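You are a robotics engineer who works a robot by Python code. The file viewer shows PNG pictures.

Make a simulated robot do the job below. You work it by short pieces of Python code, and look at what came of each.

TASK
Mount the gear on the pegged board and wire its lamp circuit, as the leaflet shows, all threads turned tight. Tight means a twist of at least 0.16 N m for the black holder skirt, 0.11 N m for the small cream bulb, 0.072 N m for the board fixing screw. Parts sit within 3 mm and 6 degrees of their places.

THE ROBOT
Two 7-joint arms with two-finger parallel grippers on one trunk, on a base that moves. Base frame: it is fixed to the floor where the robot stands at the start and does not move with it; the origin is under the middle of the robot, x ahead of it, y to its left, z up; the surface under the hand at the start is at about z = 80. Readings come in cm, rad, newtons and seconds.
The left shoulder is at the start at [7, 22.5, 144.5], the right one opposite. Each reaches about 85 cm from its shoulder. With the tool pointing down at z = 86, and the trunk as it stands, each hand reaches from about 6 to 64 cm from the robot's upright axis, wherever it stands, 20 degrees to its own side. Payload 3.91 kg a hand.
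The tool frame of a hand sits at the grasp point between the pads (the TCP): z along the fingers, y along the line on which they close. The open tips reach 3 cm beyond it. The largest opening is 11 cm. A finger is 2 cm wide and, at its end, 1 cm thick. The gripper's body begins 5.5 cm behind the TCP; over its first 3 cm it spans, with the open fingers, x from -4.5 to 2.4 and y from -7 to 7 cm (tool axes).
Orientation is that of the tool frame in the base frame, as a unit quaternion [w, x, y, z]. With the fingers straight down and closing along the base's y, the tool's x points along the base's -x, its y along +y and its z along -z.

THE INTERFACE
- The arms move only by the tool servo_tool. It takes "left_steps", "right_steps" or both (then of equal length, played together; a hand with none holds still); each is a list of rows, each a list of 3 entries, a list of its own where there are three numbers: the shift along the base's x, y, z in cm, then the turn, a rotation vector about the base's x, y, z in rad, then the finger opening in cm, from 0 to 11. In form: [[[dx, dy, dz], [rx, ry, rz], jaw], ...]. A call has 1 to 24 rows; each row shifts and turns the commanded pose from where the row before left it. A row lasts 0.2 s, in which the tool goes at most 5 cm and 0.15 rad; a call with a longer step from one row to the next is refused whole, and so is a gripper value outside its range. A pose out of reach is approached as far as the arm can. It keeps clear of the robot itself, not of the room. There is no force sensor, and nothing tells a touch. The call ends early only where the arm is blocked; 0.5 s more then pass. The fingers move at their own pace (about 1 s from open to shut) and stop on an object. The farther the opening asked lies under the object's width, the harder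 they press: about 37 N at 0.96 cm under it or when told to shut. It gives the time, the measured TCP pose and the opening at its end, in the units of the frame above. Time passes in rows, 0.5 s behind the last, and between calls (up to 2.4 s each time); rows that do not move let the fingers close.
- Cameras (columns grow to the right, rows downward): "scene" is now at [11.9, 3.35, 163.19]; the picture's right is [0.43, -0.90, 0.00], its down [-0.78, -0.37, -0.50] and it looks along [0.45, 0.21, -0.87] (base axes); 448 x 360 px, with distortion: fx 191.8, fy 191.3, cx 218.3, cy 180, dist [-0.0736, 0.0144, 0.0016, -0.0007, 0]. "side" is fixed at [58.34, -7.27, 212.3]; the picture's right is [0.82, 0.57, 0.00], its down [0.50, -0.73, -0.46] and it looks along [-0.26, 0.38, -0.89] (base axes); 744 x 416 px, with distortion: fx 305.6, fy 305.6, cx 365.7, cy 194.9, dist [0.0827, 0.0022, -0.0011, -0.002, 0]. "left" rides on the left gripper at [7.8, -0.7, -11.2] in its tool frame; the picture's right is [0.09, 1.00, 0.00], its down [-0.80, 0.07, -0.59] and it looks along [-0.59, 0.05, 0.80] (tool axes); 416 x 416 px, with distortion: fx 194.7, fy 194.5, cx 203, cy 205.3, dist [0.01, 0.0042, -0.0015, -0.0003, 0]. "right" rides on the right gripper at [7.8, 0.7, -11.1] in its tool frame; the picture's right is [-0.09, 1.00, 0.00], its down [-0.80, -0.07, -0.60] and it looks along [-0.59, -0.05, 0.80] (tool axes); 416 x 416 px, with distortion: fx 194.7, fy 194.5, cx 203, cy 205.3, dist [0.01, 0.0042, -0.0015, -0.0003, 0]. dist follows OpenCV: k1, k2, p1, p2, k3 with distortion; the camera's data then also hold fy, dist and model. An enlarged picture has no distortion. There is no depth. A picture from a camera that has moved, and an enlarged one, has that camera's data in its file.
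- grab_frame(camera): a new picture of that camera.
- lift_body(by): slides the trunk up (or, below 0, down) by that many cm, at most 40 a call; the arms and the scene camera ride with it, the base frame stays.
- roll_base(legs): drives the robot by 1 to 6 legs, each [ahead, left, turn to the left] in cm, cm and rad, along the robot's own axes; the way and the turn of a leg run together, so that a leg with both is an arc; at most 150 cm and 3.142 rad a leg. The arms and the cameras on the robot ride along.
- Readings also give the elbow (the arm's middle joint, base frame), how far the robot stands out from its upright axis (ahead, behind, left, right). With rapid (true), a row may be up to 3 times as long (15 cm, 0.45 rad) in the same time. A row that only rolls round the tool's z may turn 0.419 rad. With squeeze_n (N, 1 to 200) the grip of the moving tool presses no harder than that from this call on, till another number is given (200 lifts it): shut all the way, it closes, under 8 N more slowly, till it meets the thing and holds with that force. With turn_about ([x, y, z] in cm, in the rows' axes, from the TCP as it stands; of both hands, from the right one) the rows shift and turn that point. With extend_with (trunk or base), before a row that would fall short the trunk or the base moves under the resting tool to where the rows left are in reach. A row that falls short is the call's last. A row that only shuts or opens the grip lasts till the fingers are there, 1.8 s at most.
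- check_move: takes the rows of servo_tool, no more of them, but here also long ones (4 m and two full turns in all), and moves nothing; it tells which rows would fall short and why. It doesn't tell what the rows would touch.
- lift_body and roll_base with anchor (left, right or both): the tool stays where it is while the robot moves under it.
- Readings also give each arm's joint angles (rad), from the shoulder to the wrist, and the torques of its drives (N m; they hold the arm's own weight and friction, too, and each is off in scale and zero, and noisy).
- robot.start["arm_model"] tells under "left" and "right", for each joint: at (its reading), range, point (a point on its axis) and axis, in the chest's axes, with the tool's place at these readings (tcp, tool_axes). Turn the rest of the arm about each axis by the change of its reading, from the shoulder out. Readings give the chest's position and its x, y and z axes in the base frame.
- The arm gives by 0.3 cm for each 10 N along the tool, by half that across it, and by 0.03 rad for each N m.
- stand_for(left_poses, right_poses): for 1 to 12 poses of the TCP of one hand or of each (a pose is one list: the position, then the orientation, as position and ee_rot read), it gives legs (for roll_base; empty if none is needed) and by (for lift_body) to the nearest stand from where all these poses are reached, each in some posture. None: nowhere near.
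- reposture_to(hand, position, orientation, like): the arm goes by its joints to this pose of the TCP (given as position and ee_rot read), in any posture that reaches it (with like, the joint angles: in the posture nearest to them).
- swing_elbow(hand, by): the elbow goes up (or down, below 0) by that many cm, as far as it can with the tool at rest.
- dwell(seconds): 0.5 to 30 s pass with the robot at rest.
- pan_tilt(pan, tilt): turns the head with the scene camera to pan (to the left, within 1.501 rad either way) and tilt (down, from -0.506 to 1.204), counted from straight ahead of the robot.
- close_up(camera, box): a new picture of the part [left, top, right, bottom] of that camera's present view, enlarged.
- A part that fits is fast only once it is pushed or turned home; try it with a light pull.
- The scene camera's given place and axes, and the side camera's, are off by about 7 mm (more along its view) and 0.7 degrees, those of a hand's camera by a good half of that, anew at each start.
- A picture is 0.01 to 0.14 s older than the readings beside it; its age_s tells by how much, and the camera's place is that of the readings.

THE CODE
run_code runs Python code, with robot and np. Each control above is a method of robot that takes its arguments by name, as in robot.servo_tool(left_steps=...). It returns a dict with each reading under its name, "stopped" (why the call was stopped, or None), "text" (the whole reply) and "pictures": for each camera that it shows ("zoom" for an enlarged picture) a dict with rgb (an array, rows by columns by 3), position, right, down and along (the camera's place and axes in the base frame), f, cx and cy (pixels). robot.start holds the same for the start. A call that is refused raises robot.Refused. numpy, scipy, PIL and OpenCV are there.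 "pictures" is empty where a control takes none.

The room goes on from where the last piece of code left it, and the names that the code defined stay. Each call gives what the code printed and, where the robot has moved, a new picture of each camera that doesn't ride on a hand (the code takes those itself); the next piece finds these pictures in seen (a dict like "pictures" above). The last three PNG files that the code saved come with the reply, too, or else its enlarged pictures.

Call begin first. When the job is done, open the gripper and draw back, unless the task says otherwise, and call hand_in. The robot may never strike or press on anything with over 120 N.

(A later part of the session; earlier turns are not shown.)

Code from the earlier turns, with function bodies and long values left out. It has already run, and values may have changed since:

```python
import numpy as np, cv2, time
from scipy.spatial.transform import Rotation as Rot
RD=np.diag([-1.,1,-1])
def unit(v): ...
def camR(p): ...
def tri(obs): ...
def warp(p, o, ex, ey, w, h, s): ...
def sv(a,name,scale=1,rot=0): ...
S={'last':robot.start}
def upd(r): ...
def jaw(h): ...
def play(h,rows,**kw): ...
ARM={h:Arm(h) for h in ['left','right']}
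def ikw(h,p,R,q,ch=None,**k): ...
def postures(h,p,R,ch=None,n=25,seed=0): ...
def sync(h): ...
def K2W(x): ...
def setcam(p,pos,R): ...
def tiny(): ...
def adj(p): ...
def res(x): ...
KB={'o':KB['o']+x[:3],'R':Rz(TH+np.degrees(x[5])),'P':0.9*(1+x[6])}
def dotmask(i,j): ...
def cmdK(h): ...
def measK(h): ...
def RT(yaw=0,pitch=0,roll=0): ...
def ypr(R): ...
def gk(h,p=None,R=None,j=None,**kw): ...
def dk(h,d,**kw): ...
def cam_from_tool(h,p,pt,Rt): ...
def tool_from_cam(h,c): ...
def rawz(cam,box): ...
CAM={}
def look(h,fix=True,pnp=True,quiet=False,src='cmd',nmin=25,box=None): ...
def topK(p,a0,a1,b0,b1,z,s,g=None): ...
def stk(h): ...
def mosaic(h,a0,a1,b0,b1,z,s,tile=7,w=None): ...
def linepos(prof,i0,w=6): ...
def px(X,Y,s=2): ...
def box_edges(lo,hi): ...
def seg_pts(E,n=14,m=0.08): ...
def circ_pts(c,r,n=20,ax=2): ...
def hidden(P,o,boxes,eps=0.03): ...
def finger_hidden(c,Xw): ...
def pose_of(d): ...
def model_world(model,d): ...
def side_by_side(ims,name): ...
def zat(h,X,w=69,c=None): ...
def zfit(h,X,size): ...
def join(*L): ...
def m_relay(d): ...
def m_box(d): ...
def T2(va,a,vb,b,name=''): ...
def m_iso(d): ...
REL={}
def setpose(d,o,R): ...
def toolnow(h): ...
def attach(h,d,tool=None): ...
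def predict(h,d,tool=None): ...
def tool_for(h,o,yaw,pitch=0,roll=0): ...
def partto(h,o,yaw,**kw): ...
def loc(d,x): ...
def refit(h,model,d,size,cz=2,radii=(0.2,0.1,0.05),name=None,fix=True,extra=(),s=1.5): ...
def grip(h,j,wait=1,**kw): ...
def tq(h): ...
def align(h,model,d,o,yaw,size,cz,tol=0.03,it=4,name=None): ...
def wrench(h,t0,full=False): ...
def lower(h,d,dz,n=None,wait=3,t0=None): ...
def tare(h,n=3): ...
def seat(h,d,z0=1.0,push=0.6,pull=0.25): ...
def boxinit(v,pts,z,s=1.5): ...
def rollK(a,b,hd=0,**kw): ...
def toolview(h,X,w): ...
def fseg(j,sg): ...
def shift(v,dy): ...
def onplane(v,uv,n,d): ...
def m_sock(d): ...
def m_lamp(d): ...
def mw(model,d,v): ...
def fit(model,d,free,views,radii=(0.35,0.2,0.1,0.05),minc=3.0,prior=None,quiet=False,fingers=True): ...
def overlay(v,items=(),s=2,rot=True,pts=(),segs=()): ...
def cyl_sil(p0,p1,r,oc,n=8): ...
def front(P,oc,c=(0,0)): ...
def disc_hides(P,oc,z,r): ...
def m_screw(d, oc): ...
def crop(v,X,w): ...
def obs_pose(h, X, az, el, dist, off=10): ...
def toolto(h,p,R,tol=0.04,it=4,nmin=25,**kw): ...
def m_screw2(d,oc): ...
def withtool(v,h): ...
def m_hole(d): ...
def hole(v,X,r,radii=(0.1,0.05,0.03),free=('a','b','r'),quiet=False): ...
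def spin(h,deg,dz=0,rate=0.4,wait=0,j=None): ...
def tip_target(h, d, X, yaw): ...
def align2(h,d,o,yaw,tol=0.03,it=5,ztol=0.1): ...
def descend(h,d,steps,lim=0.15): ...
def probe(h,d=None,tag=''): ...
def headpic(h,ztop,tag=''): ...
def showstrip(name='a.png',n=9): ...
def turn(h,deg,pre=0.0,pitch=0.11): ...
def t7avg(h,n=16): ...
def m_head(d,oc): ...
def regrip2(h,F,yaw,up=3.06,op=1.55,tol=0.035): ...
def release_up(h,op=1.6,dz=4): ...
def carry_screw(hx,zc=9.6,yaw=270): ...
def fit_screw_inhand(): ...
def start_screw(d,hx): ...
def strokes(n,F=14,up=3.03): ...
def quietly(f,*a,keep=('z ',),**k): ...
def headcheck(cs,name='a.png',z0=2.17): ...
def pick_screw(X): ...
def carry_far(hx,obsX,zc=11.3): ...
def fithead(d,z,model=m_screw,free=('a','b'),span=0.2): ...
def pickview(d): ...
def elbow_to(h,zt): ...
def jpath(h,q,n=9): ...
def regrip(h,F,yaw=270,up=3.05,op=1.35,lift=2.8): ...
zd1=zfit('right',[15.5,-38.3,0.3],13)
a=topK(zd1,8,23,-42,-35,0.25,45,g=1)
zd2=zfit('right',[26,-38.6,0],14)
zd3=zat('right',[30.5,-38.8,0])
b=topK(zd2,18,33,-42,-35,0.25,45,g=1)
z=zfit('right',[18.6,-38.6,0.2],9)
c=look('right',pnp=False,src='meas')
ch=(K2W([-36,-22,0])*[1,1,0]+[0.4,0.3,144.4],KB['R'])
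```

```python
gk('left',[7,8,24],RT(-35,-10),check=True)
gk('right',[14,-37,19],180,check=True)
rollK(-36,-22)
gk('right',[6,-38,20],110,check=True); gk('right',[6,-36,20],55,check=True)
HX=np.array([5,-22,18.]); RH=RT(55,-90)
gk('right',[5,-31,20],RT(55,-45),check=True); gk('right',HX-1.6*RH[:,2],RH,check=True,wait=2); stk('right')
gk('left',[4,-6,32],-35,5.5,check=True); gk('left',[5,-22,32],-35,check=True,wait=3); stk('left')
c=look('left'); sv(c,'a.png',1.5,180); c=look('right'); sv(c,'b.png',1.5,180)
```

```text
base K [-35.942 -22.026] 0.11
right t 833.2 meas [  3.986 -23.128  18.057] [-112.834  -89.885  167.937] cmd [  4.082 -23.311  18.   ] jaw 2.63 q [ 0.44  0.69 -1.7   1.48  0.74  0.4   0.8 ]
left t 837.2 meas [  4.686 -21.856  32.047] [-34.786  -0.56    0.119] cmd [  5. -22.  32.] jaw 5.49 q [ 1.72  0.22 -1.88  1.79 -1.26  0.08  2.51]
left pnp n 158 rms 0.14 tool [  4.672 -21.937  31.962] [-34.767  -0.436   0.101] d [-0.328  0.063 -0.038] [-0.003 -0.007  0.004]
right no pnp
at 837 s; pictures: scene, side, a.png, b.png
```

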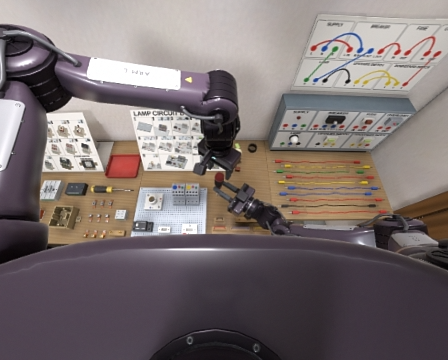

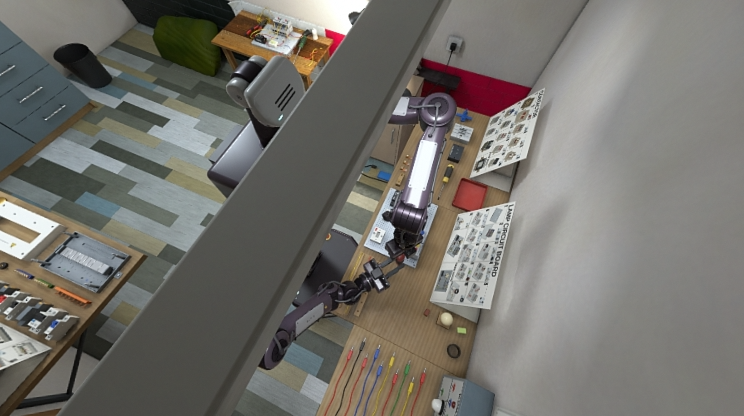

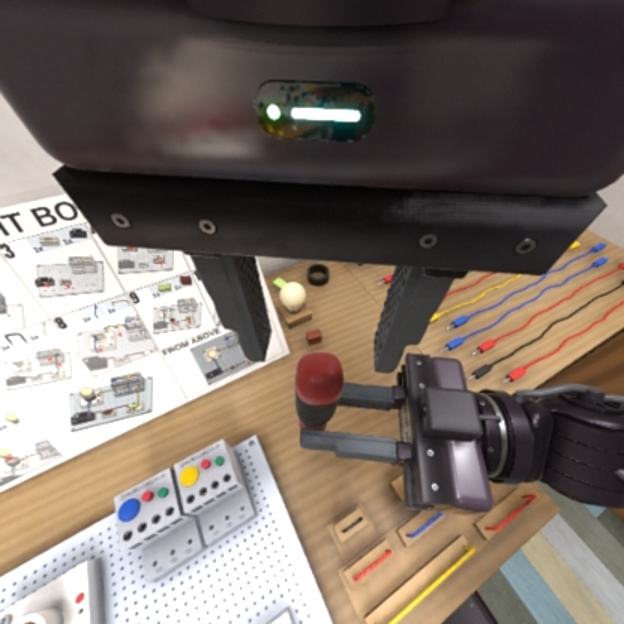

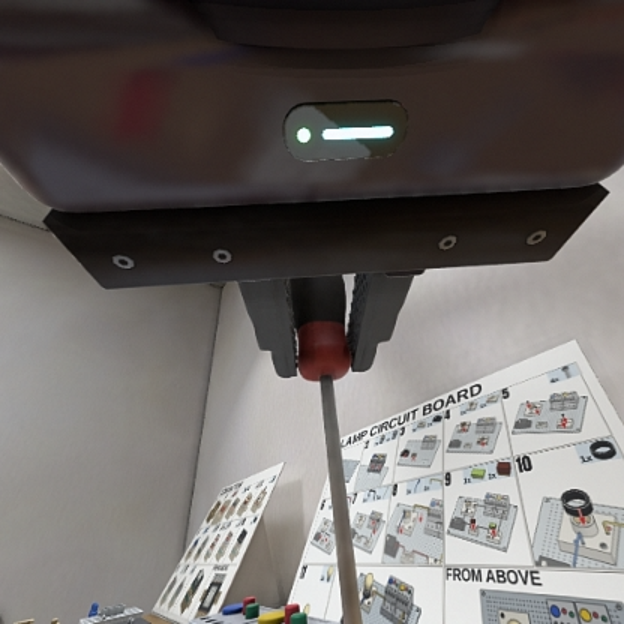

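```python
def m_drv(d,oc):
    A=cyl_sil([0,0,0.9],[0,0,10.0],0.29,oc,24); Bh=cyl_sil([0,0,15.0],[0,0,19.4],d['rh'],oc,14); C=cyl_sil([0,0,11.0],[0,0,12.6],1.25,oc,5)
    D=circ_pts([0,0,12.75],1.23,30); E=circ_pts([0,0,d['zc']],d['rh'],36)
    P,T=join(A,Bh,C,D,E)
    vis=np.r_[np.ones(48+28+10,bool),front(D[0],oc),front(E[0],oc)]
    # hide what the handle covers
    t=np.linspace(0.02,1,60)[None,:,None]; Q=P[:,None]+(oc-P)[:,None]*t; rr=np.hypot(Q[...,0],Q[...,1])
    prof=np.interp(Q[...,2],[10.2,10.6,12.7,14.8,19.6,20.8],[0,1.2,1.15,1.52,1.52,0],left=0,right=0)
    return P,T,[],vis&~(rr<prof).any(1)
sync('right'); look('right',pnp=False)
pt,Rt=toolnow('right'); ax=pt+1.63*Rt[:,2]
dD=dict(a=ax[0],b=ax[1],z=ax[2]-11.7,yaw=0,pitch=0,roll=0,rh=1.6,zc=19.35)
zL=withtool(zfit('left',loc(dD,[0,0,15]),9),'right'); zR=zfit('right',loc(dD,[0,0,8.5]),8)
side_by_side([overlay(zL,[(m_drv,dD)],1.5),overlay(zR,[(m_drv,dD)],1.5)],'a.png')
dD=fit(m_drv,dD,['a','b','z','pitch','roll'],[zL,zR],radii=(0.35,0.2,0.1,0.05),prior={'z':(dD['z'],0.15)})
side_by_side([overlay(zL,[(m_drv,dD)],1.5),overlay(zR,[(m_drv,dD)],1.5)],'a.png')
print(loc(dD,[0,0,20.8]),loc(dD,[0,0,11.7]),ax)
```

```text
fit {'a': 5.231, 'b': -21.323, 'z': 6.231, 'pitch': -1.092, 'roll': 2.021} n 87/113 med 0.014 in 0.64
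[  4.835 -22.057  27.014] [  5.008 -21.736  17.921] [  4.768 -22.059  18.069]
at 837 s; pictures: a.png
```

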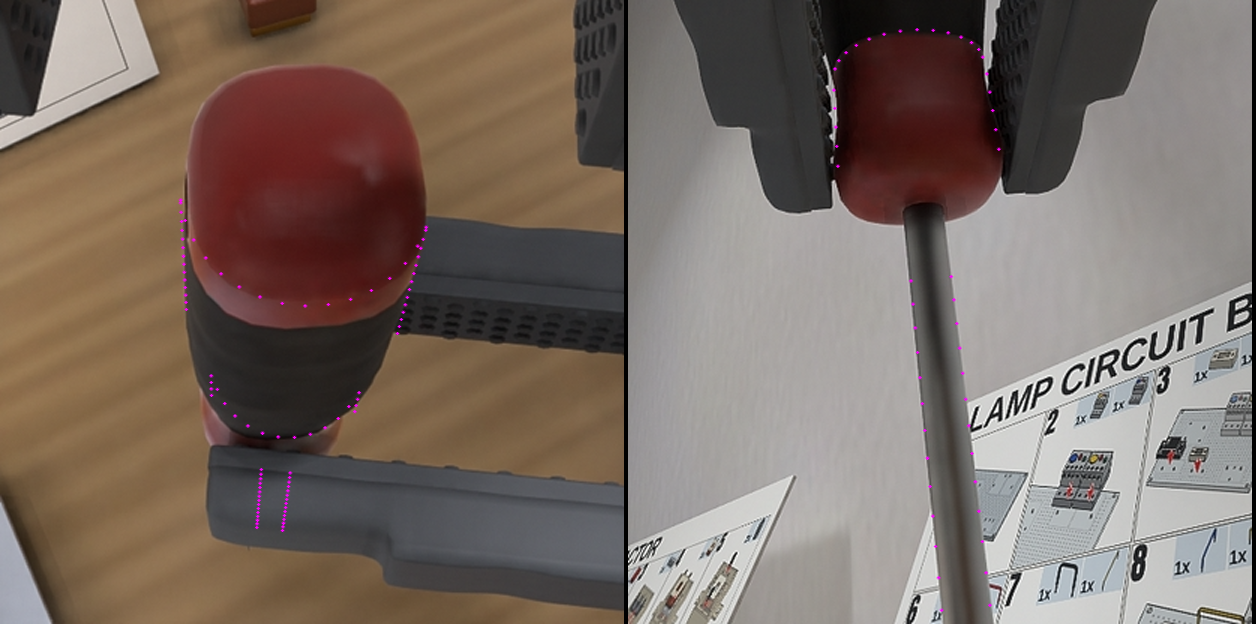

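```python
gk('left',[4.97,-21.8,31],-36.5,5.6,wait=2); look('left')
gk('left',[4.97,-21.8,24.2],-36.5,step=1.5,wait=2,check=True); look('left'); 
gk('left',[4.97,-21.8,24.2],-36.5,wait=2); look('left')
sv(CAM['left'],'a.png',1.5,180)
play('left',[[[0,0,0],[0,0,0],0.0]]*3,squeeze_n=200); print(jaw('left'),jaw('right')); stk('left'); stk('right')
look('left',fix=False); look('right',pnp=False,src='meas'); sv(CAM['left'],'b.png',1.5,180); sv(CAM['right'],'c.png',1.2,180)
```

```text
left pnp n 158 rms 0.14 tool [  5.061 -21.801  31.042] [-36.797   0.208  -0.183] d [ 0.091 -0.001  0.042] [-0.     0.005 -0.005]
left pnp n 123 rms 0.19 tool [  5.035 -21.784  24.082] [-36.334   0.195   0.108] d [ 0.065  0.016 -0.118] [0.004 0.002 0.003]
left pnp n 131 rms 0.17 tool [  4.921 -21.756  24.261] [-36.305   0.122   0.126] d [-0.049  0.044  0.061] [0.003 0.    0.003]
2.98 2.63
left t 841.7 meas [  5.011 -21.857  24.197] [-36.539  -0.37    0.437] cmd [  4.921 -21.756  24.261] jaw 2.98 q [ 1.58  0.18 -2.    1.67 -1.14 -0.04  2.41]
right t 841.7 meas [  3.816 -23.431  18.067] [ 22.02  -89.919  32.791] cmd [  3.833 -23.394  18.067] jaw 2.63 q [ 0.44  0.69 -1.7   1.48  0.74  0.4   0.8 ]
left pnp n 121 rms 0.17 tool [  4.961 -21.794  24.203] [-36.531  -0.188   0.41 ] d [ 0.04  -0.038 -0.058] [ 0.001 -0.007 -0.004]
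at 842 s; pictures: scene, side, a.png, b.png, c.png
```

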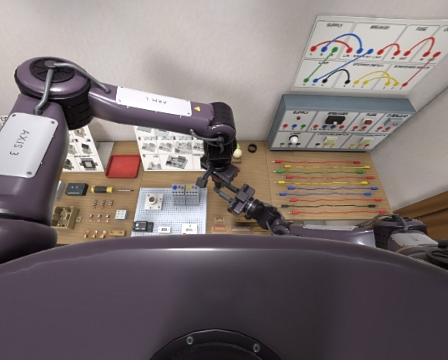

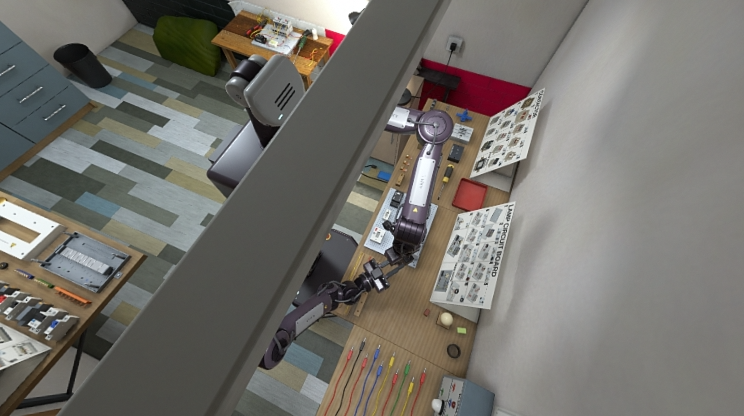

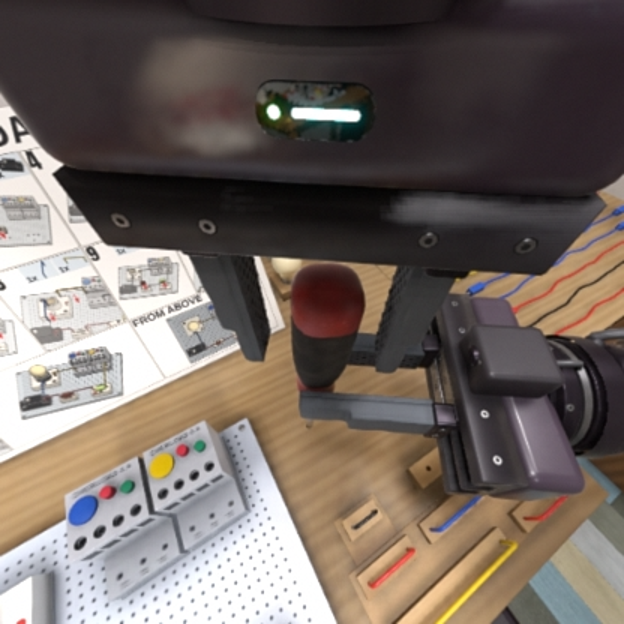

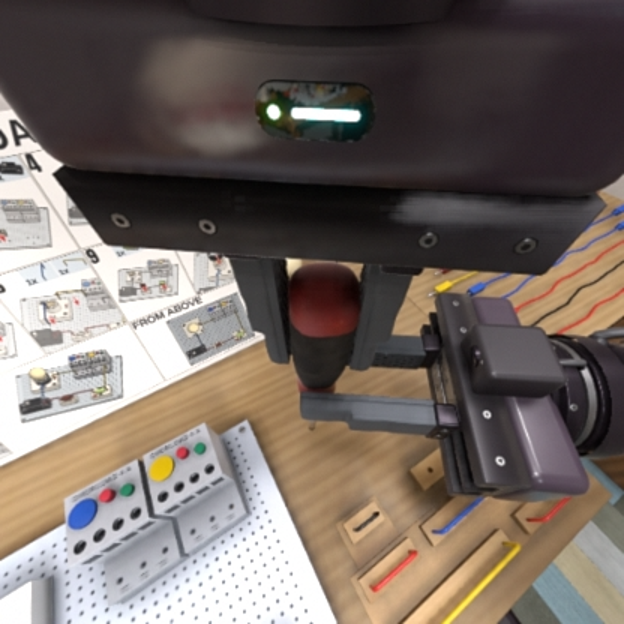

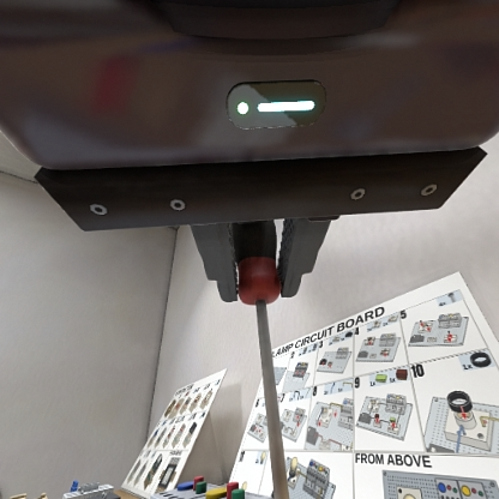

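```python
HAND=dict(left=cmdK('left'),right=cmdK('right'),base=(-36,-22))
play('right',[[[0,0,0],[0,0,0],6.0]]*2,squeeze_n=200)
p,R=cmdK('right'); gk('right',p-9*R[:,2],None,step=2); print(jaw('left'))
gk('right',[-4,-34,19],RT(70,-70),11,check=True)
dk('left',[0,0,1]); 
rollK(-44,-22)
gk('left',[-6.24,-9.49,23],-90,check=True,wait=2); 
p,R=obs_pose('right',[-8,-9.5,3],-90,24,25); gk('right',p,R,check=True,wait=2)
look('left'); look('right'); stk('left'); stk('right')
REL['left']=(np.array([0,0,17.9]),RD.T); dD=predict('left',dD)
zL=zat('left',loc(dD,[0,0,2])); zR=zfit('right',loc(dD,[0,0,3.5]),10)
side_by_side([overlay(zL,[(m_drv,dD)],1.5),overlay(zR,[(m_drv,dD)],1.5)],'a.png')
```

```text
2.91
base K [-44.343 -22.311] -0.06
left pnp n 273 rms 0.16 tool [-6.297 -9.402 23.115] [-90.062  -0.078   0.112] d [-0.057  0.088  0.115] [-0.001 -0.002 -0.001]
right pnp n 256 rms 0.13 tool [ -7.274 -19.333  13.279] [ 89.656 -55.998   0.382] d [-0.12  -0.003  0.072] [-0.     0.004 -0.   ]
left t 855.1 meas [-6.27  -9.562 23.157] [-90.06   -0.265   0.219] cmd [-6.297 -9.402 23.115] jaw 2.91 q [ 1.68  0.54 -2.2   1.98 -1.   -0.13  1.37]
right t 855.1 meas [ -7.246 -19.352  13.397] [ 89.613 -56.096   0.351] cmd [ -7.274 -19.333  13.279] jaw 11.0 q [ 0.9   0.64 -1.87  1.55 -0.16  0.23  0.7 ]
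at 855 s; pictures: scene, side, a.png
```

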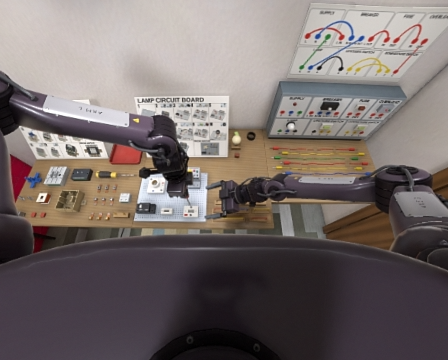

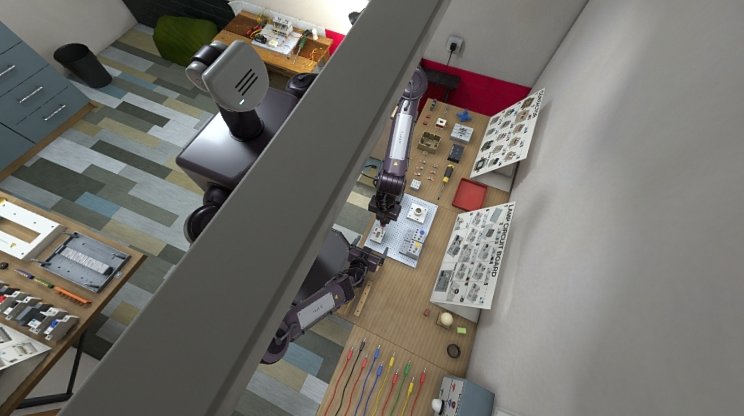

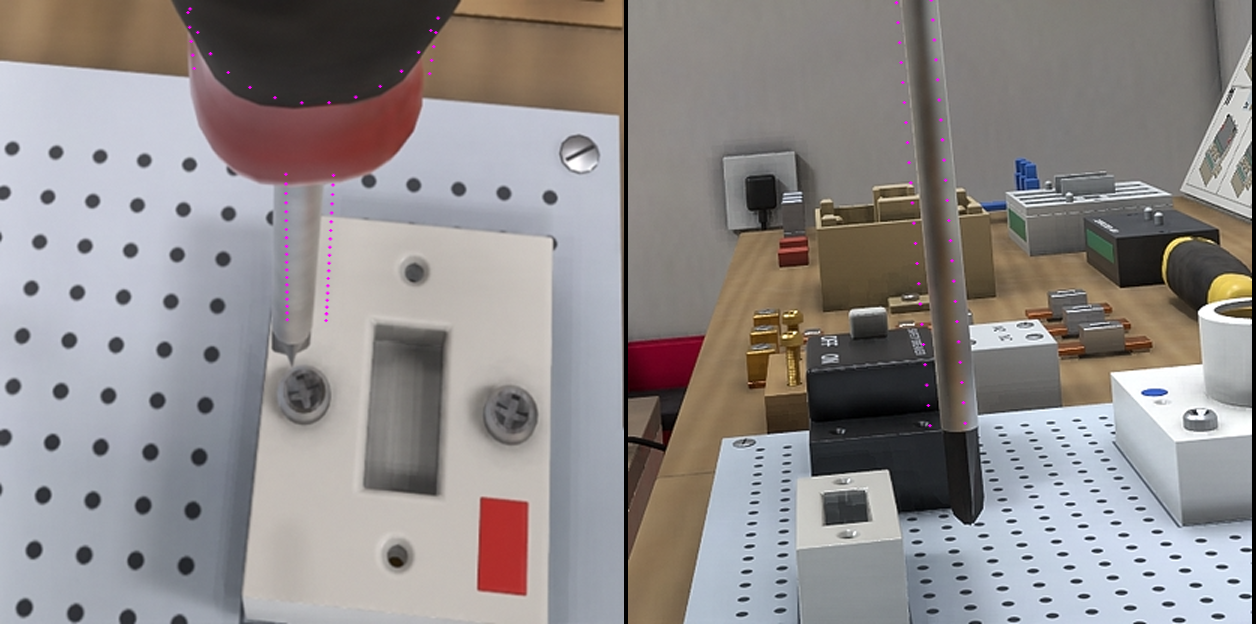

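```python
X,r=tri([(zL,px(292,362,1.5)),(zR,px(970-628,522,1.5))]); print(X,r)
def m_shaft(d,oc):
    A=cyl_sil([0,0,0.7],[0,0,9.5],d['rs'],oc,40); E=circ_pts([0,0,d['zb']],d['rs'],30)
    P,T=join(A,E); t=np.linspace(0.02,1,60)[None,:,None]; Q=P[:,None]+(oc-P)[:,None]*t; rr=np.hypot(Q[...,0],Q[...,1])
    prof=np.interp(Q[...,2],[10.1,10.4,12.7,14.8,19.6,20.8],[0,1.4,1.4,1.7,1.7,0],left=0,right=0)
    return P,T,[],np.r_[np.ones(80,bool),front(E[0],oc)]&~(rr<prof).any(1)
dD.update(a=X[0],b=X[1],z=X[2],rs=0.29,zb=1.55); dD['pitch']=0; dD['roll']=0
zR2=zat('right',X+[0,0,0.8])
dD=fit(m_shaft,dD,['a','b','pitch','roll','rs','zb'],[zL,zR,zR2],radii=(0.15,0.08,0.04),fingers=False)
attach('left',dD); print(REL['left'][0],REL['left'][1][:,2])
side_by_side([overlay(crop(zL,X+[0,0,1],120),[(m_shaft,dD)],5,pts=[pose_of(dD)[0]]),overlay(crop(zR2,X+[0,0,0.8],150),[(m_shaft,dD)],4,pts=[pose_of(dD)[0]])],'a.png')
```

```text
[-6.032 -9.241  5.16 ] [0.035 0.035]
fit {'a': -6.023, 'b': -9.149, 'pitch': 2.263, 'roll': 0.936, 'rs': 0.304, 'zb': 1.586} n 212/221 med 0.007 in 0.92
[ 0.278  0.238 17.955] [-0.041 -0.014 -0.999]
at 855 s; pictures: a.png
```

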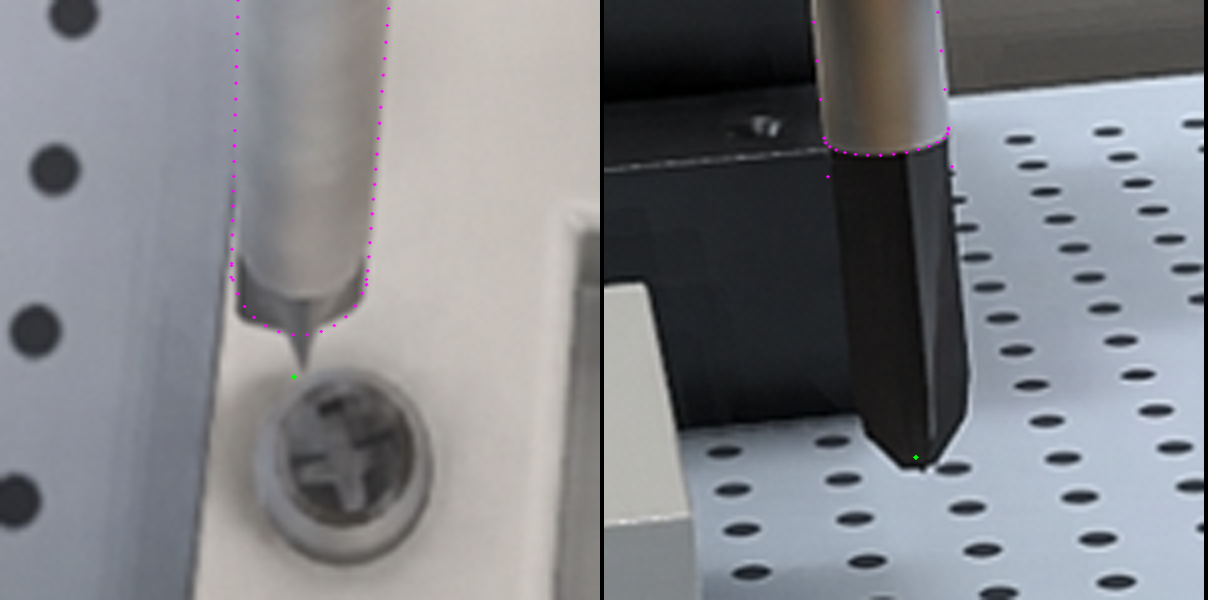

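```python
def intool(v,h):
    pt,Rt=toolnow(h); F=Rt@RD.T; q=setcam(v,(np.array(v['position'])-pt)@F,F.T@camR(v)); q.pop('tool',None); return q
VT=[intool(zR,'left'),intool(zR2,'left')]
spin('left',90,wait=3); look('left'); look('right'); dD=predict('left',dD)
zR3=zfit('right',loc(dD,[0,0,3.5]),10); zR4=zat('right',loc(dD,[0,0,0.8])); VT+=[intool(zR3,'left'),intool(zR4,'left')]
dT=dict(dD); dT.update(a=-0.2,b=0.24,z=-17.99,yaw=0,pitch=0,roll=0.9,zb=1.62)
dT=fit(m_shaft,dT,['a','b','pitch','roll','rs','zb'],VT,radii=(0.25,0.15,0.08,0.04),fingers=False)
o,R=pose_of(dT); REL['left']=(RD.T@o,RD.T@R); print(REL['left'][0])
side_by_side([overlay(crop(v,o+[0,0,0.8],150),[(m_shaft,dT)],3,pts=[o]) for v in (VT[1],VT[3])],'a.png'); stk('left')
```

```text
left pnp n 350 rms 0.13 tool [-6.349 -9.515 23.181] [-0.098  0.064  0.062] d [-0.052 -0.112  0.067] [ 0.002  0.003 -0.001]
right pnp n 268 rms 0.13 tool [ -7.27  -19.294  13.298] [ 89.673 -56.007   0.371] d [0.005 0.038 0.019] [ 0. -0.  0.]
fit {'a': -0.087, 'b': 0.217, 'pitch': 0.519, 'roll': 0.657, 'rs': 0.308, 'zb': 1.658} n 286/287 med 0.009 in 0.98
[ 0.087  0.217 17.99 ]
left t 857.2 meas [-6.32  -9.613 23.167] [ 0.011 -0.011  0.114] cmd [-6.349 -9.515 23.181] jaw 2.91 q [ 1.51  0.61 -1.98  1.95 -1.17 -0.21  2.87]
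at 857 s; pictures: scene, side, a.png
```

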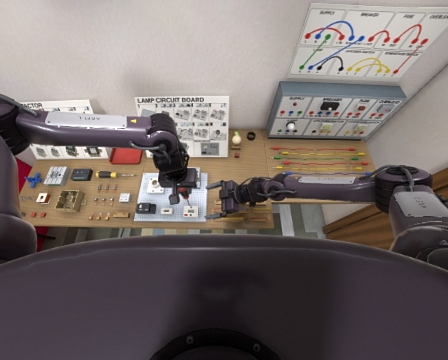

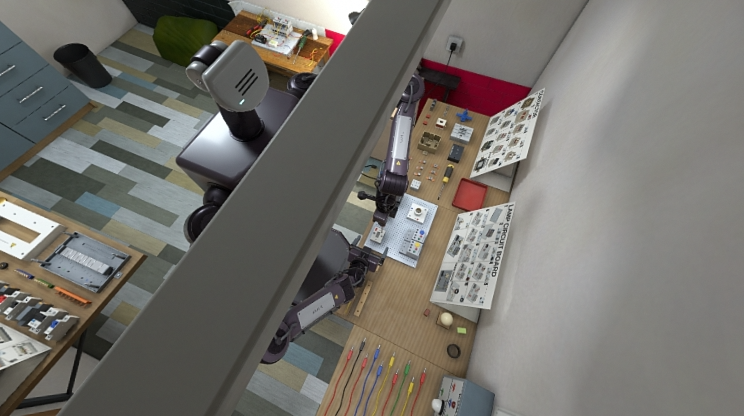

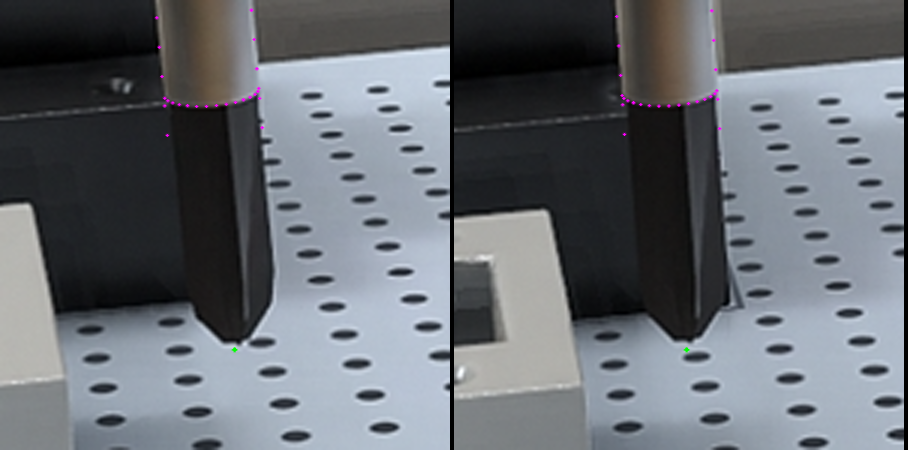

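```python
REL['left']=(REL['left'][0]-[0,0,0.05],REL['left'][1])
t=[]
for i in range(14):
    t0=S['last']['t']; spin('left',-3); a=tq('left')[6]; dt=S['last']['t']-t0; upd(robot.dwell(seconds=0.5)); t.append([a,tq('left')[6],dt])
t=np.array(t); print(t.T,t.mean(0),t.std(0))
gk('left',[-3.5,-9.5,22],0,wait=2); look('left')
SCREWS=[np.array(x) for x in [(-6.242,-9.492),(-9.735,-9.49),(1.688,4.794),(7.286,10.39)]]
def crosspic(h,c_,zt=2.5):
    z=zat(h,np.r_[c_,zt]); im=warp(z,[c_[0]+0.6,c_[1]+0.6,zt],[0,-1,0],[-1,0,0],1.2,1.2,250).astype(np.float32)
    im=np.clip((im-np.percentile(im[70:230,70:230],1))*(230/(np.percentile(im[70:230,70:230],99)-np.percentile(im[70:230,70:230],1))),0,255).astype(np.uint8).copy()
    cv2.line(im,(150,0),(150,30),(255,0,255),1); cv2.line(im,(0,150),(30,150),(255,0,255),1); cv2.line(im,(150,270),(150,300),(255,0,255),1); cv2.line(im,(270,150),(300,150),(255,0,255),1)
    return im
side_by_side([crosspic('left',SCREWS[0]),crosspic('left',SCREWS[1])],'a.png')
```

```text
[[ 0.02 -0.02 -0.03 -0.04  0.   -0.06 -0.06 -0.03 -0.1   0.    0.02 -0.06 -0.01 -0.04]
 [ 0.03  0.    0.    0.01 -0.01  0.03  0.03 -0.01  0.    0.   -0.01 -0.04  0.04  0.  ]
 [ 0.7   0.4   0.4   0.6   0.4   0.4   0.5   0.4   0.4   0.6   0.5   0.5   0.6   0.6 ]] [-0.029  0.005  0.5  ] [0.033 0.021 0.1  ]
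left pnp n 377 rms 0.16 tool [-3.449 -9.493 21.946] [ 0.109 -0.322  0.028] d [ 0.051  0.007 -0.054] [ 0.    -0.006  0.002]
at 873 s; pictures: scene, side, a.png
```

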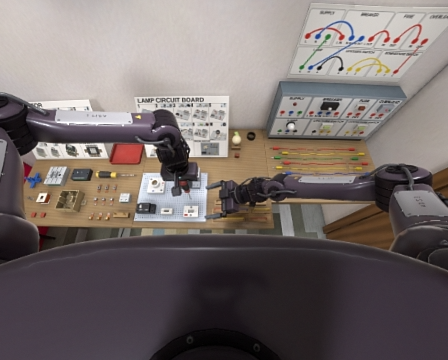

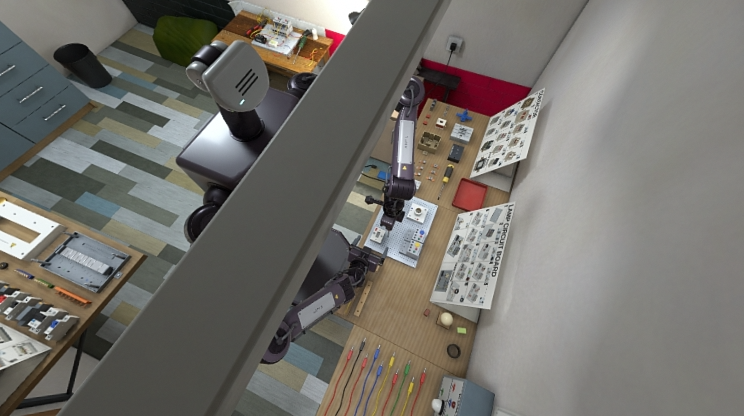

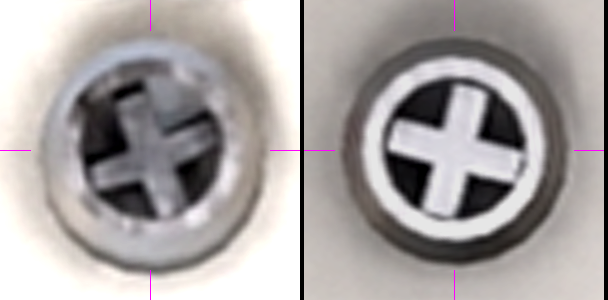

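```python
def engage(k,yaw):
    global dD
    h='left'; c_=SCREWS[k]
    partto(h,np.r_[c_,3.6],yaw,wait=1,check=True); look(h,quiet=True)
    dD=align2(h,dD,np.r_[c_,2.75],yaw,tol=0.04,it=6,ztol=0.08)
    tare(h,2)
    dD=descend(h,dD,[0.25,0.15,0.12,0.1,0.1,0.1],lim=0.16)
    tipview()
def tipview(name='a.png'):
    look('right',quiet=True); X=pose_of(dD)[0]; X[2]=2.6; zR=zat('right',X); zL=zat('left',X)
    side_by_side([overlay(crop(zR,X,100),[],4),overlay(crop(zL,X,80),[],5)],name)
engage(0,-70)
```

```text
err [ 0.027 -0.035 -0.016] [ 0.09 -0.2   0.05] n 289 tries 2
part [-6.214 -9.538  2.474] [-69.91  -0.19   0.04] tool-cmd [ 0.003 -0.015 -0.01 ] n 287 F [ 0.4 -1.5 -0.3]
part [-6.215 -9.54   2.471] [-69.9   -0.15   0.03] tool-cmd [ 0.011 -0.027  0.137] n 286 F [-0.5  0.   2.4]
part [-6.213 -9.541  2.472] [-69.91  -0.25  -0.  ] tool-cmd [0.011 0.004 0.257] n 285 F [-0.9  0.2  6.4]
resistance
at 880 s; pictures: scene, side, a.png
```

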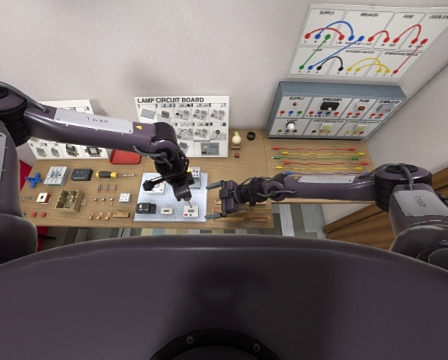

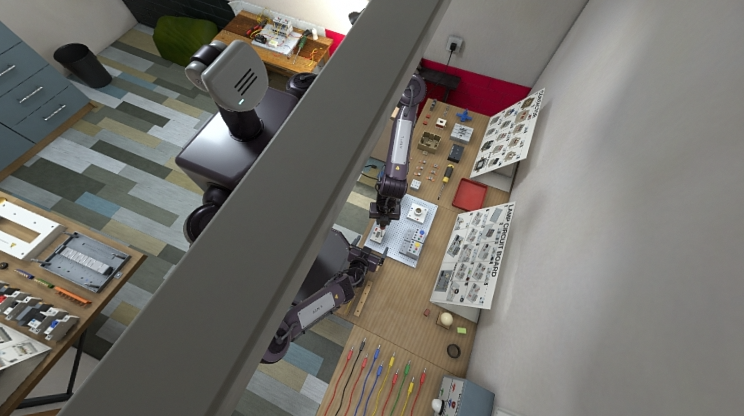

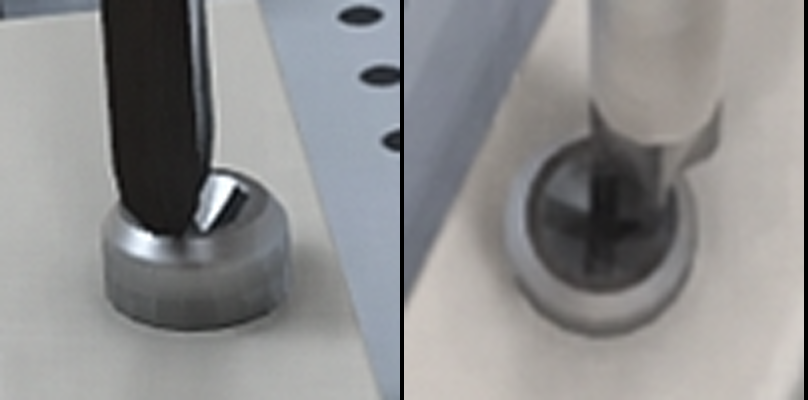

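```python
dk('left',[0,0,1.2],wait=2); look('left'); look('right'); dD=predict('left',dD); print(jaw('left'))
def drv_views():
    d=predict('left',dD); return [intool(v,'left') for v in (zfit('right',loc(d,[0,0,4]),11),zat('right',loc(d,[0,0,0.8])),zat('left',loc(d,[0,0,2])))]
def drv_fit(VT,name='a.png'):
    global dT
    best=None
    for db in (0,-0.25,0.25):
        d=dict(dT); d['b']+=db; d['roll']+=np.degrees(db/17.9)
        d=fit(m_shaft,d,['a','b','pitch','roll','zb'],VT,radii=(0.25,0.15,0.08,0.04),fingers=False,quiet=True,prior={'zb':(1.61,0.1)})
        if best is None or d['in']>best['in']: best=d
        if best['in']>0.8: break
    dT=best; dT['z']+=dT['zb']-1.61; dT['zb']=1.61
    o,R=pose_of(dT); REL['left']=(RD.T@o,RD.T@R); print('drv',REL['left'][0],round(dT['pitch'],2),round(dT['roll'],2),'in %.2f'%dT['in'])
    if name: side_by_side([overlay(crop(v,o+[0,0,0.8],130),[(m_shaft,dT)],2.5,pts=[o]) for i,v in enumerate(VT) if i%3],name)
dT['z']=-17.94; dT['zb']=1.61
V1=drv_views()
spin('left',70,wait=3); look('left'); look('right'); V2=drv_views()
drv_fit(V1+V2)
```

```text
left pnp n 294 rms 0.16 tool [-6.285 -9.352 21.368] [-69.896  -0.685  -0.611] d [0.002 0.052 0.013] [0.001 0.    0.   ]
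right pnp n 255 rms 0.13 tool [ -7.266 -19.307  13.326] [ 89.672 -55.997   0.34 ] d [0.039 0.014 0.025] [-0.  0. -0.]
2.88
left pnp n 322 rms 0.14 tool [-6.264 -9.351 21.347] [-0.341  0.436 -0.862] d [ 0.021  0.001 -0.022] [-0.     0.002 -0.008]
right pnp n 243 rms 0.15 tool [ -7.273 -18.415  13.053] [ 89.692 -56.017   0.329] d [-0.007  0.892 -0.273] [ 0. -0.  0.]
pnp rejected [-0.007  0.892 -0.273]
drv [-0.053 -0.013 17.871] 0.04 0.0 in 0.86
at 883 s; pictures: scene, side, a.png
```

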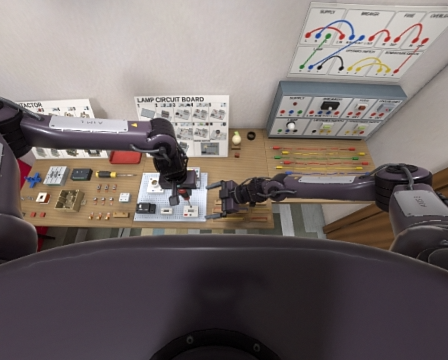

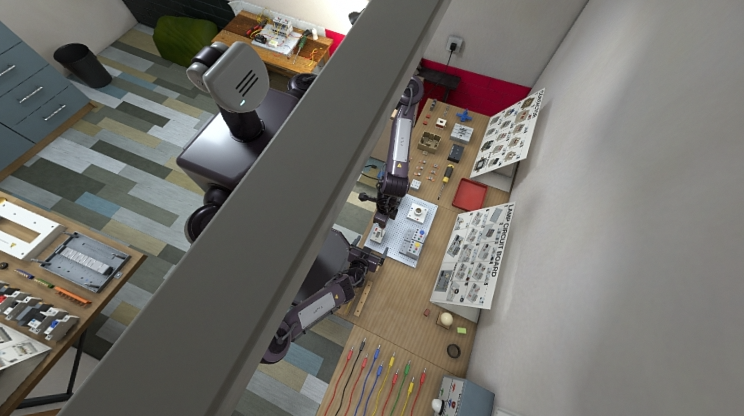

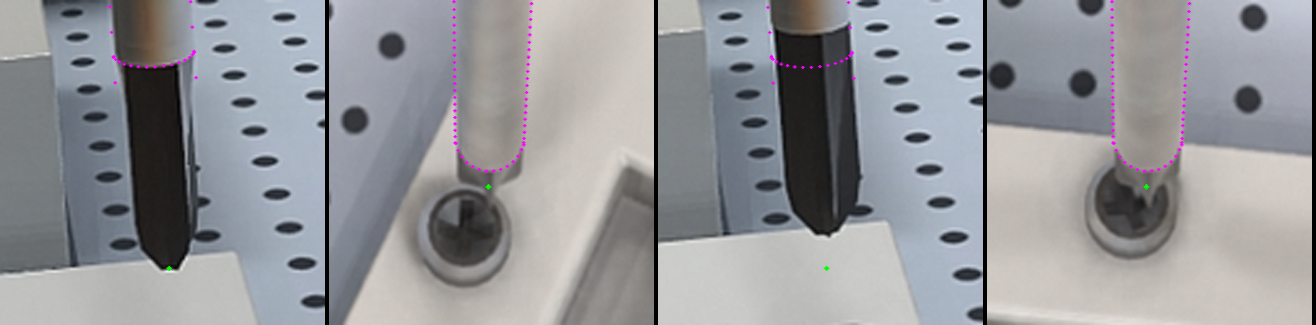

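```python
stk('right'); stk('left'); print(S['last']['chest position'],S['last']['trunk travel left (down, up)'],S['last']['right_elbow'],S['last']['left_elbow'],tq('right'))
look('right',src='meas',fix=False)
upd(robot.dwell(seconds=1)); stk('right'); look('right',src='meas',fix=False); sv(CAM['right'],'a.png',1.5,180)
```

```text
right t 883.0 meas [ -7.308 -19.3    13.107] [ 89.675 -56.018   0.235] cmd [ -7.266 -19.307  13.326] jaw 11.0 q [ 0.92  0.63 -1.9   1.55 -0.14  0.23  0.72]
left t 883.0 meas [-6.451 -9.283 21.267] [-0.333  0.312 -0.892] cmd [-6.264 -9.351 21.347] jaw 2.88 q [ 1.48  0.62 -2.    1.92 -1.12 -0.22  2.82]
[2.36, 15.42, 144.64] [-93.7, 0.3] [35.68, -17.49, 128.73] [26.29, 59.03, 141.52] [12.51  0.51  5.65  3.49  1.05  0.47 -0.05]
right pnp n 252 rms 0.14 tool [ -7.275 -19.303  13.055] [ 89.696 -56.016   0.333] d [ 0.032 -0.004 -0.051] [-0.     0.001  0.002]
right t 884.0 meas [ -7.306 -19.29   13.097] [ 89.655 -55.99    0.428] cmd [ -7.266 -19.307  13.326] jaw 11.0 q [ 0.92  0.63 -1.9   1.55 -0.14  0.23  0.72]
right pnp n 248 rms 0.14 tool [ -7.28  -19.296  13.055] [ 89.683 -56.008   0.352] d [ 0.026 -0.006 -0.042] [ 0.    -0.001 -0.001]
at 884 s; pictures: scene, side, a.png
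```

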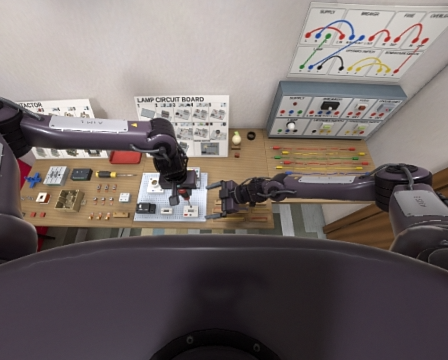

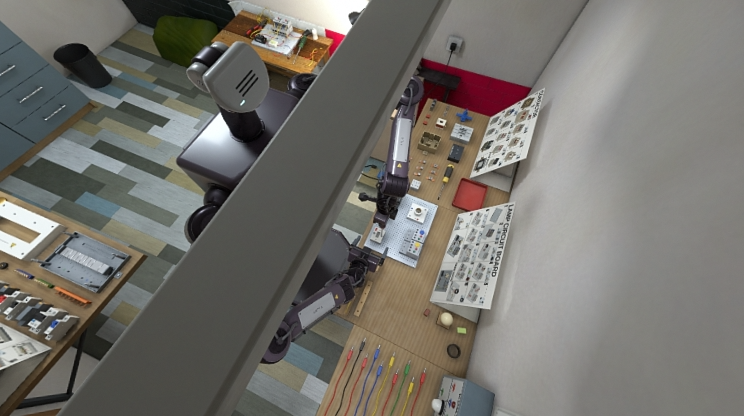

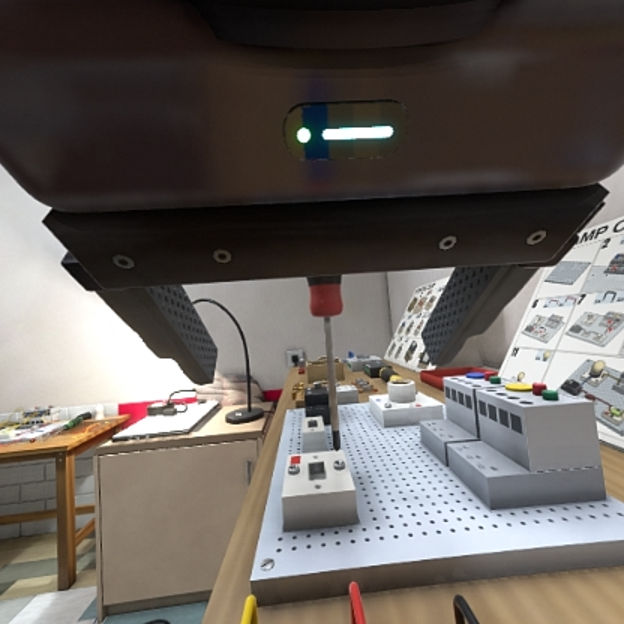

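```python
def obs(h,quiet=True): return look(h,src='meas',quiet=quiet)
ims=[]; VV=[]
for i in range(6):
    look('left',quiet=True); obs('right'); d=predict('left',dD); X=loc(d,[0,0,0.7]); z=zat('right',X)
    v=unit((X-z['position'])*[1,1,0]); ex=np.array([v[1],-v[0],0]); az=np.degrees(np.arctan2(-v[1],-v[0]))
    im=warp(z,X-0.6*ex+[0,0,1.1],ex,[0,0,-1],1.2,2.1,160).astype(np.float32); im=(np.clip(im/110,0,1)**0.6*255).astype(np.uint8).copy()
    cv2.putText(im,'%.0f'%((d['yaw']-az+45)%90-45),(2,14),0,0.5,(255,0,0),1); ims.append(im)
    if i in (0,5): VV+=drv_views()
    if i<5: spin('left',-12,wait=2)
side_by_side(ims,'b.png'); drv_fit(VV,None)
```

```text
drv [-0.05  -0.017 17.881] -0.04 -0.05 in 0.92
at 888 s; pictures: scene, side, b.png
```

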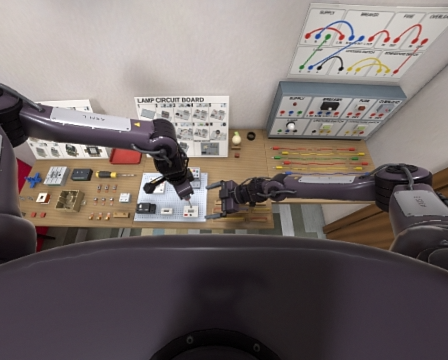

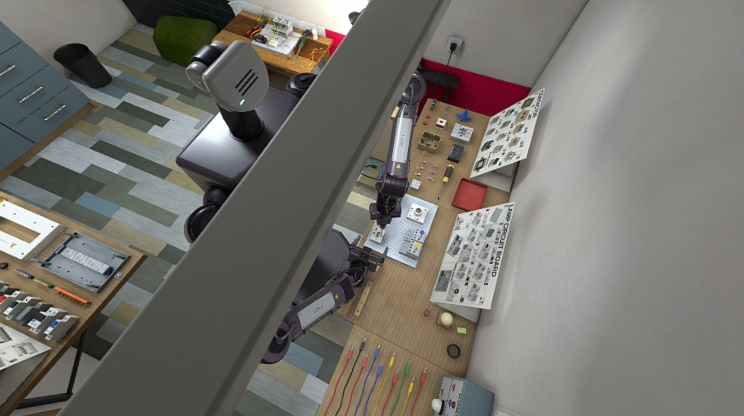

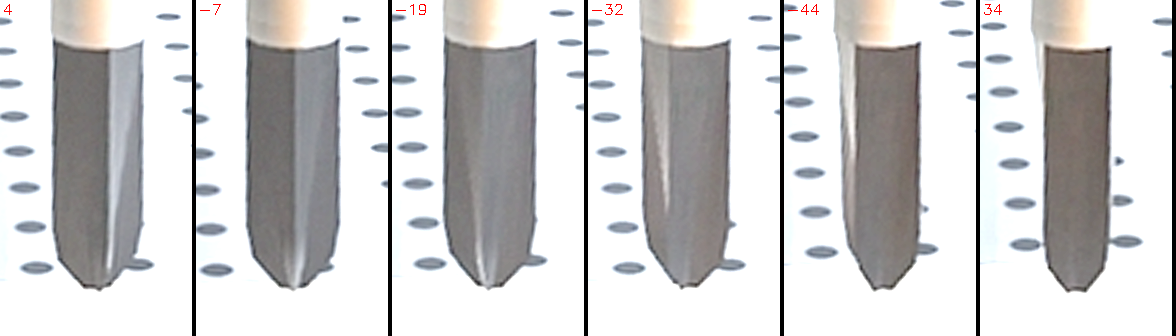

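```python
def tipview(name='a.png'):
    obs('right'); X=pose_of(dD)[0]; X[2]=2.6; zR=zat('right',X); zL=zat('left',X)
    side_by_side([overlay(crop(zR,X,100),[],3.2),overlay(crop(zL,X,80),[],4)],name)
engage(0,-80)
```

```text
err [ 0.022 -0.002 -0.032] [-0.27  0.05  0.09] n 277 tries 6
part [-6.177 -9.486  2.524] [-80.26   0.04   0.22] tool-cmd [0.004 0.007 0.056] n 277 F [ 0.2  0.1 -1.7]
part [-6.247 -9.489  2.34 ] [-80.25   0.04   0.23] tool-cmd [-0.07   0.004  0.022] n 276 F [-1.3  1.4  0.3]
part [-6.231 -9.488  2.258] [-80.26   0.06   0.21] tool-cmd [-0.048 -0.002  0.06 ] n 276 F [0.  1.  0.4]
part [-6.231 -9.488  2.239] [-80.24   0.09   0.19] tool-cmd [-0.04  -0.011  0.14 ] n 276 F [0.1 0.9 1.4]
part [-6.232 -9.488  2.238] [-80.24   0.15   0.17] tool-cmd [-0.03  -0.028  0.24 ] n 277 F [-1.8  2.2  5.2]
resistance
at 898 s; pictures: scene, side, a.png
```

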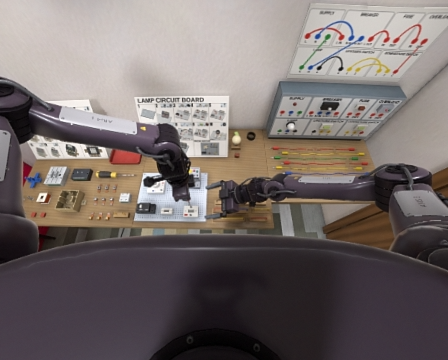

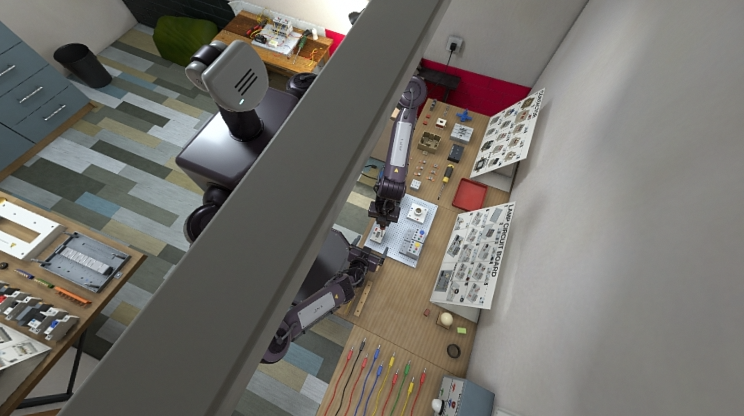

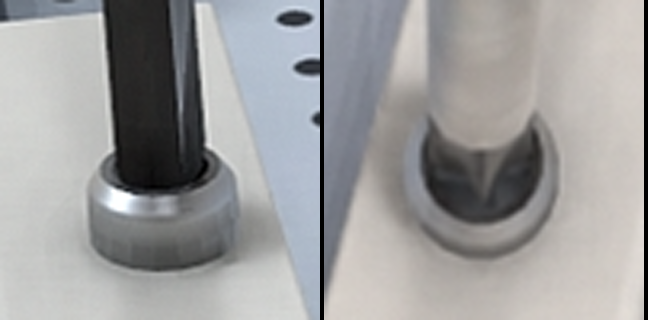

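```python
def tstep(h,deg,nrest=3,sg=-1,b0=0.005):
    spin(h,-deg); t=[tq(h)[6]]
    for k in range(nrest): upd(robot.dwell(seconds=0.5)); t.append(tq(h)[6])
    t=sg*(np.array(t)-b0); look(h,fix=False,quiet=True,src='meas'); pt,Rt=toolnow(h); pc,Rc=cmdK(h)
    lag=np.degrees(Rot.from_matrix(Rt@Rc.T).as_rotvec())[2]
    print('yaw %.1f lag %.2f z %.3f'%(ypr(Rc)[0],lag,pt[2]),'t',np.round(t,2),'rest %.3f'%t[1:].mean(),'jaw',jaw(h)); return t
dD=lower('left',dD,0.18)
for i in range(14):
    t=tstep('left',3)
    if t[1:].mean()>0.11 or t[0]>0.2: break
tipview()
```

```text
part [-6.235 -9.487  2.24 ] [-80.21   0.26   0.09] tool-cmd [-0.004 -0.055  0.422] n 280 F [-1.7  1.7 11.6]
yaw -83.3 lag 0.68 z 20.118 t [0.12 0.03 0.12 0.12] rest 0.088 jaw 2.88
yaw -86.3 lag 0.60 z 20.112 t [0.18 0.12 0.16 0.08] rest 0.115 jaw 2.88
at 903 s; pictures: scene, side, a.png
```

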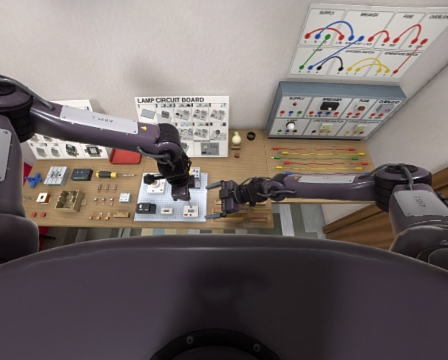

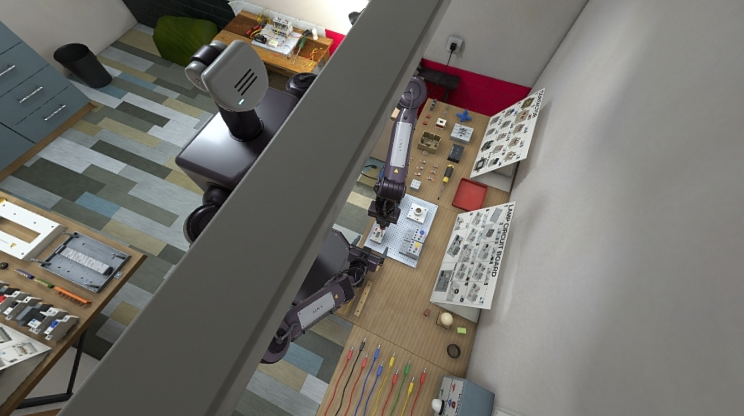

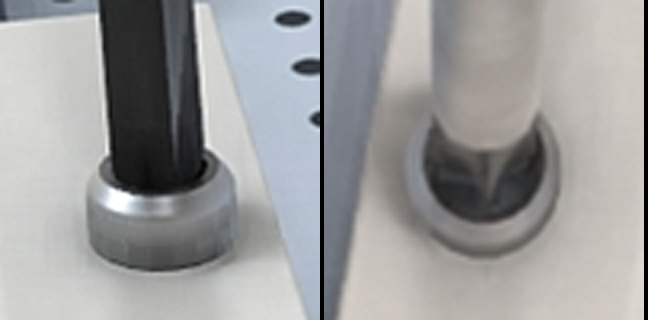

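```python
t7avg('left',14)
t=tstep('left',2,nrest=10)
```

```text
t7 -0.075 +- 0.007 sd 0.026 [10.224 -0.771  5.115  0.124  0.124  0.024 -0.075]
yaw -88.3 lag 0.41 z 20.115 t [0.2  0.11 0.12 0.12 0.11 0.1  0.1  0.06 0.08 0.08 0.06] rest 0.090 jaw 2.88
at 916 s; pictures: scene, side, 2150_zoom.png
```

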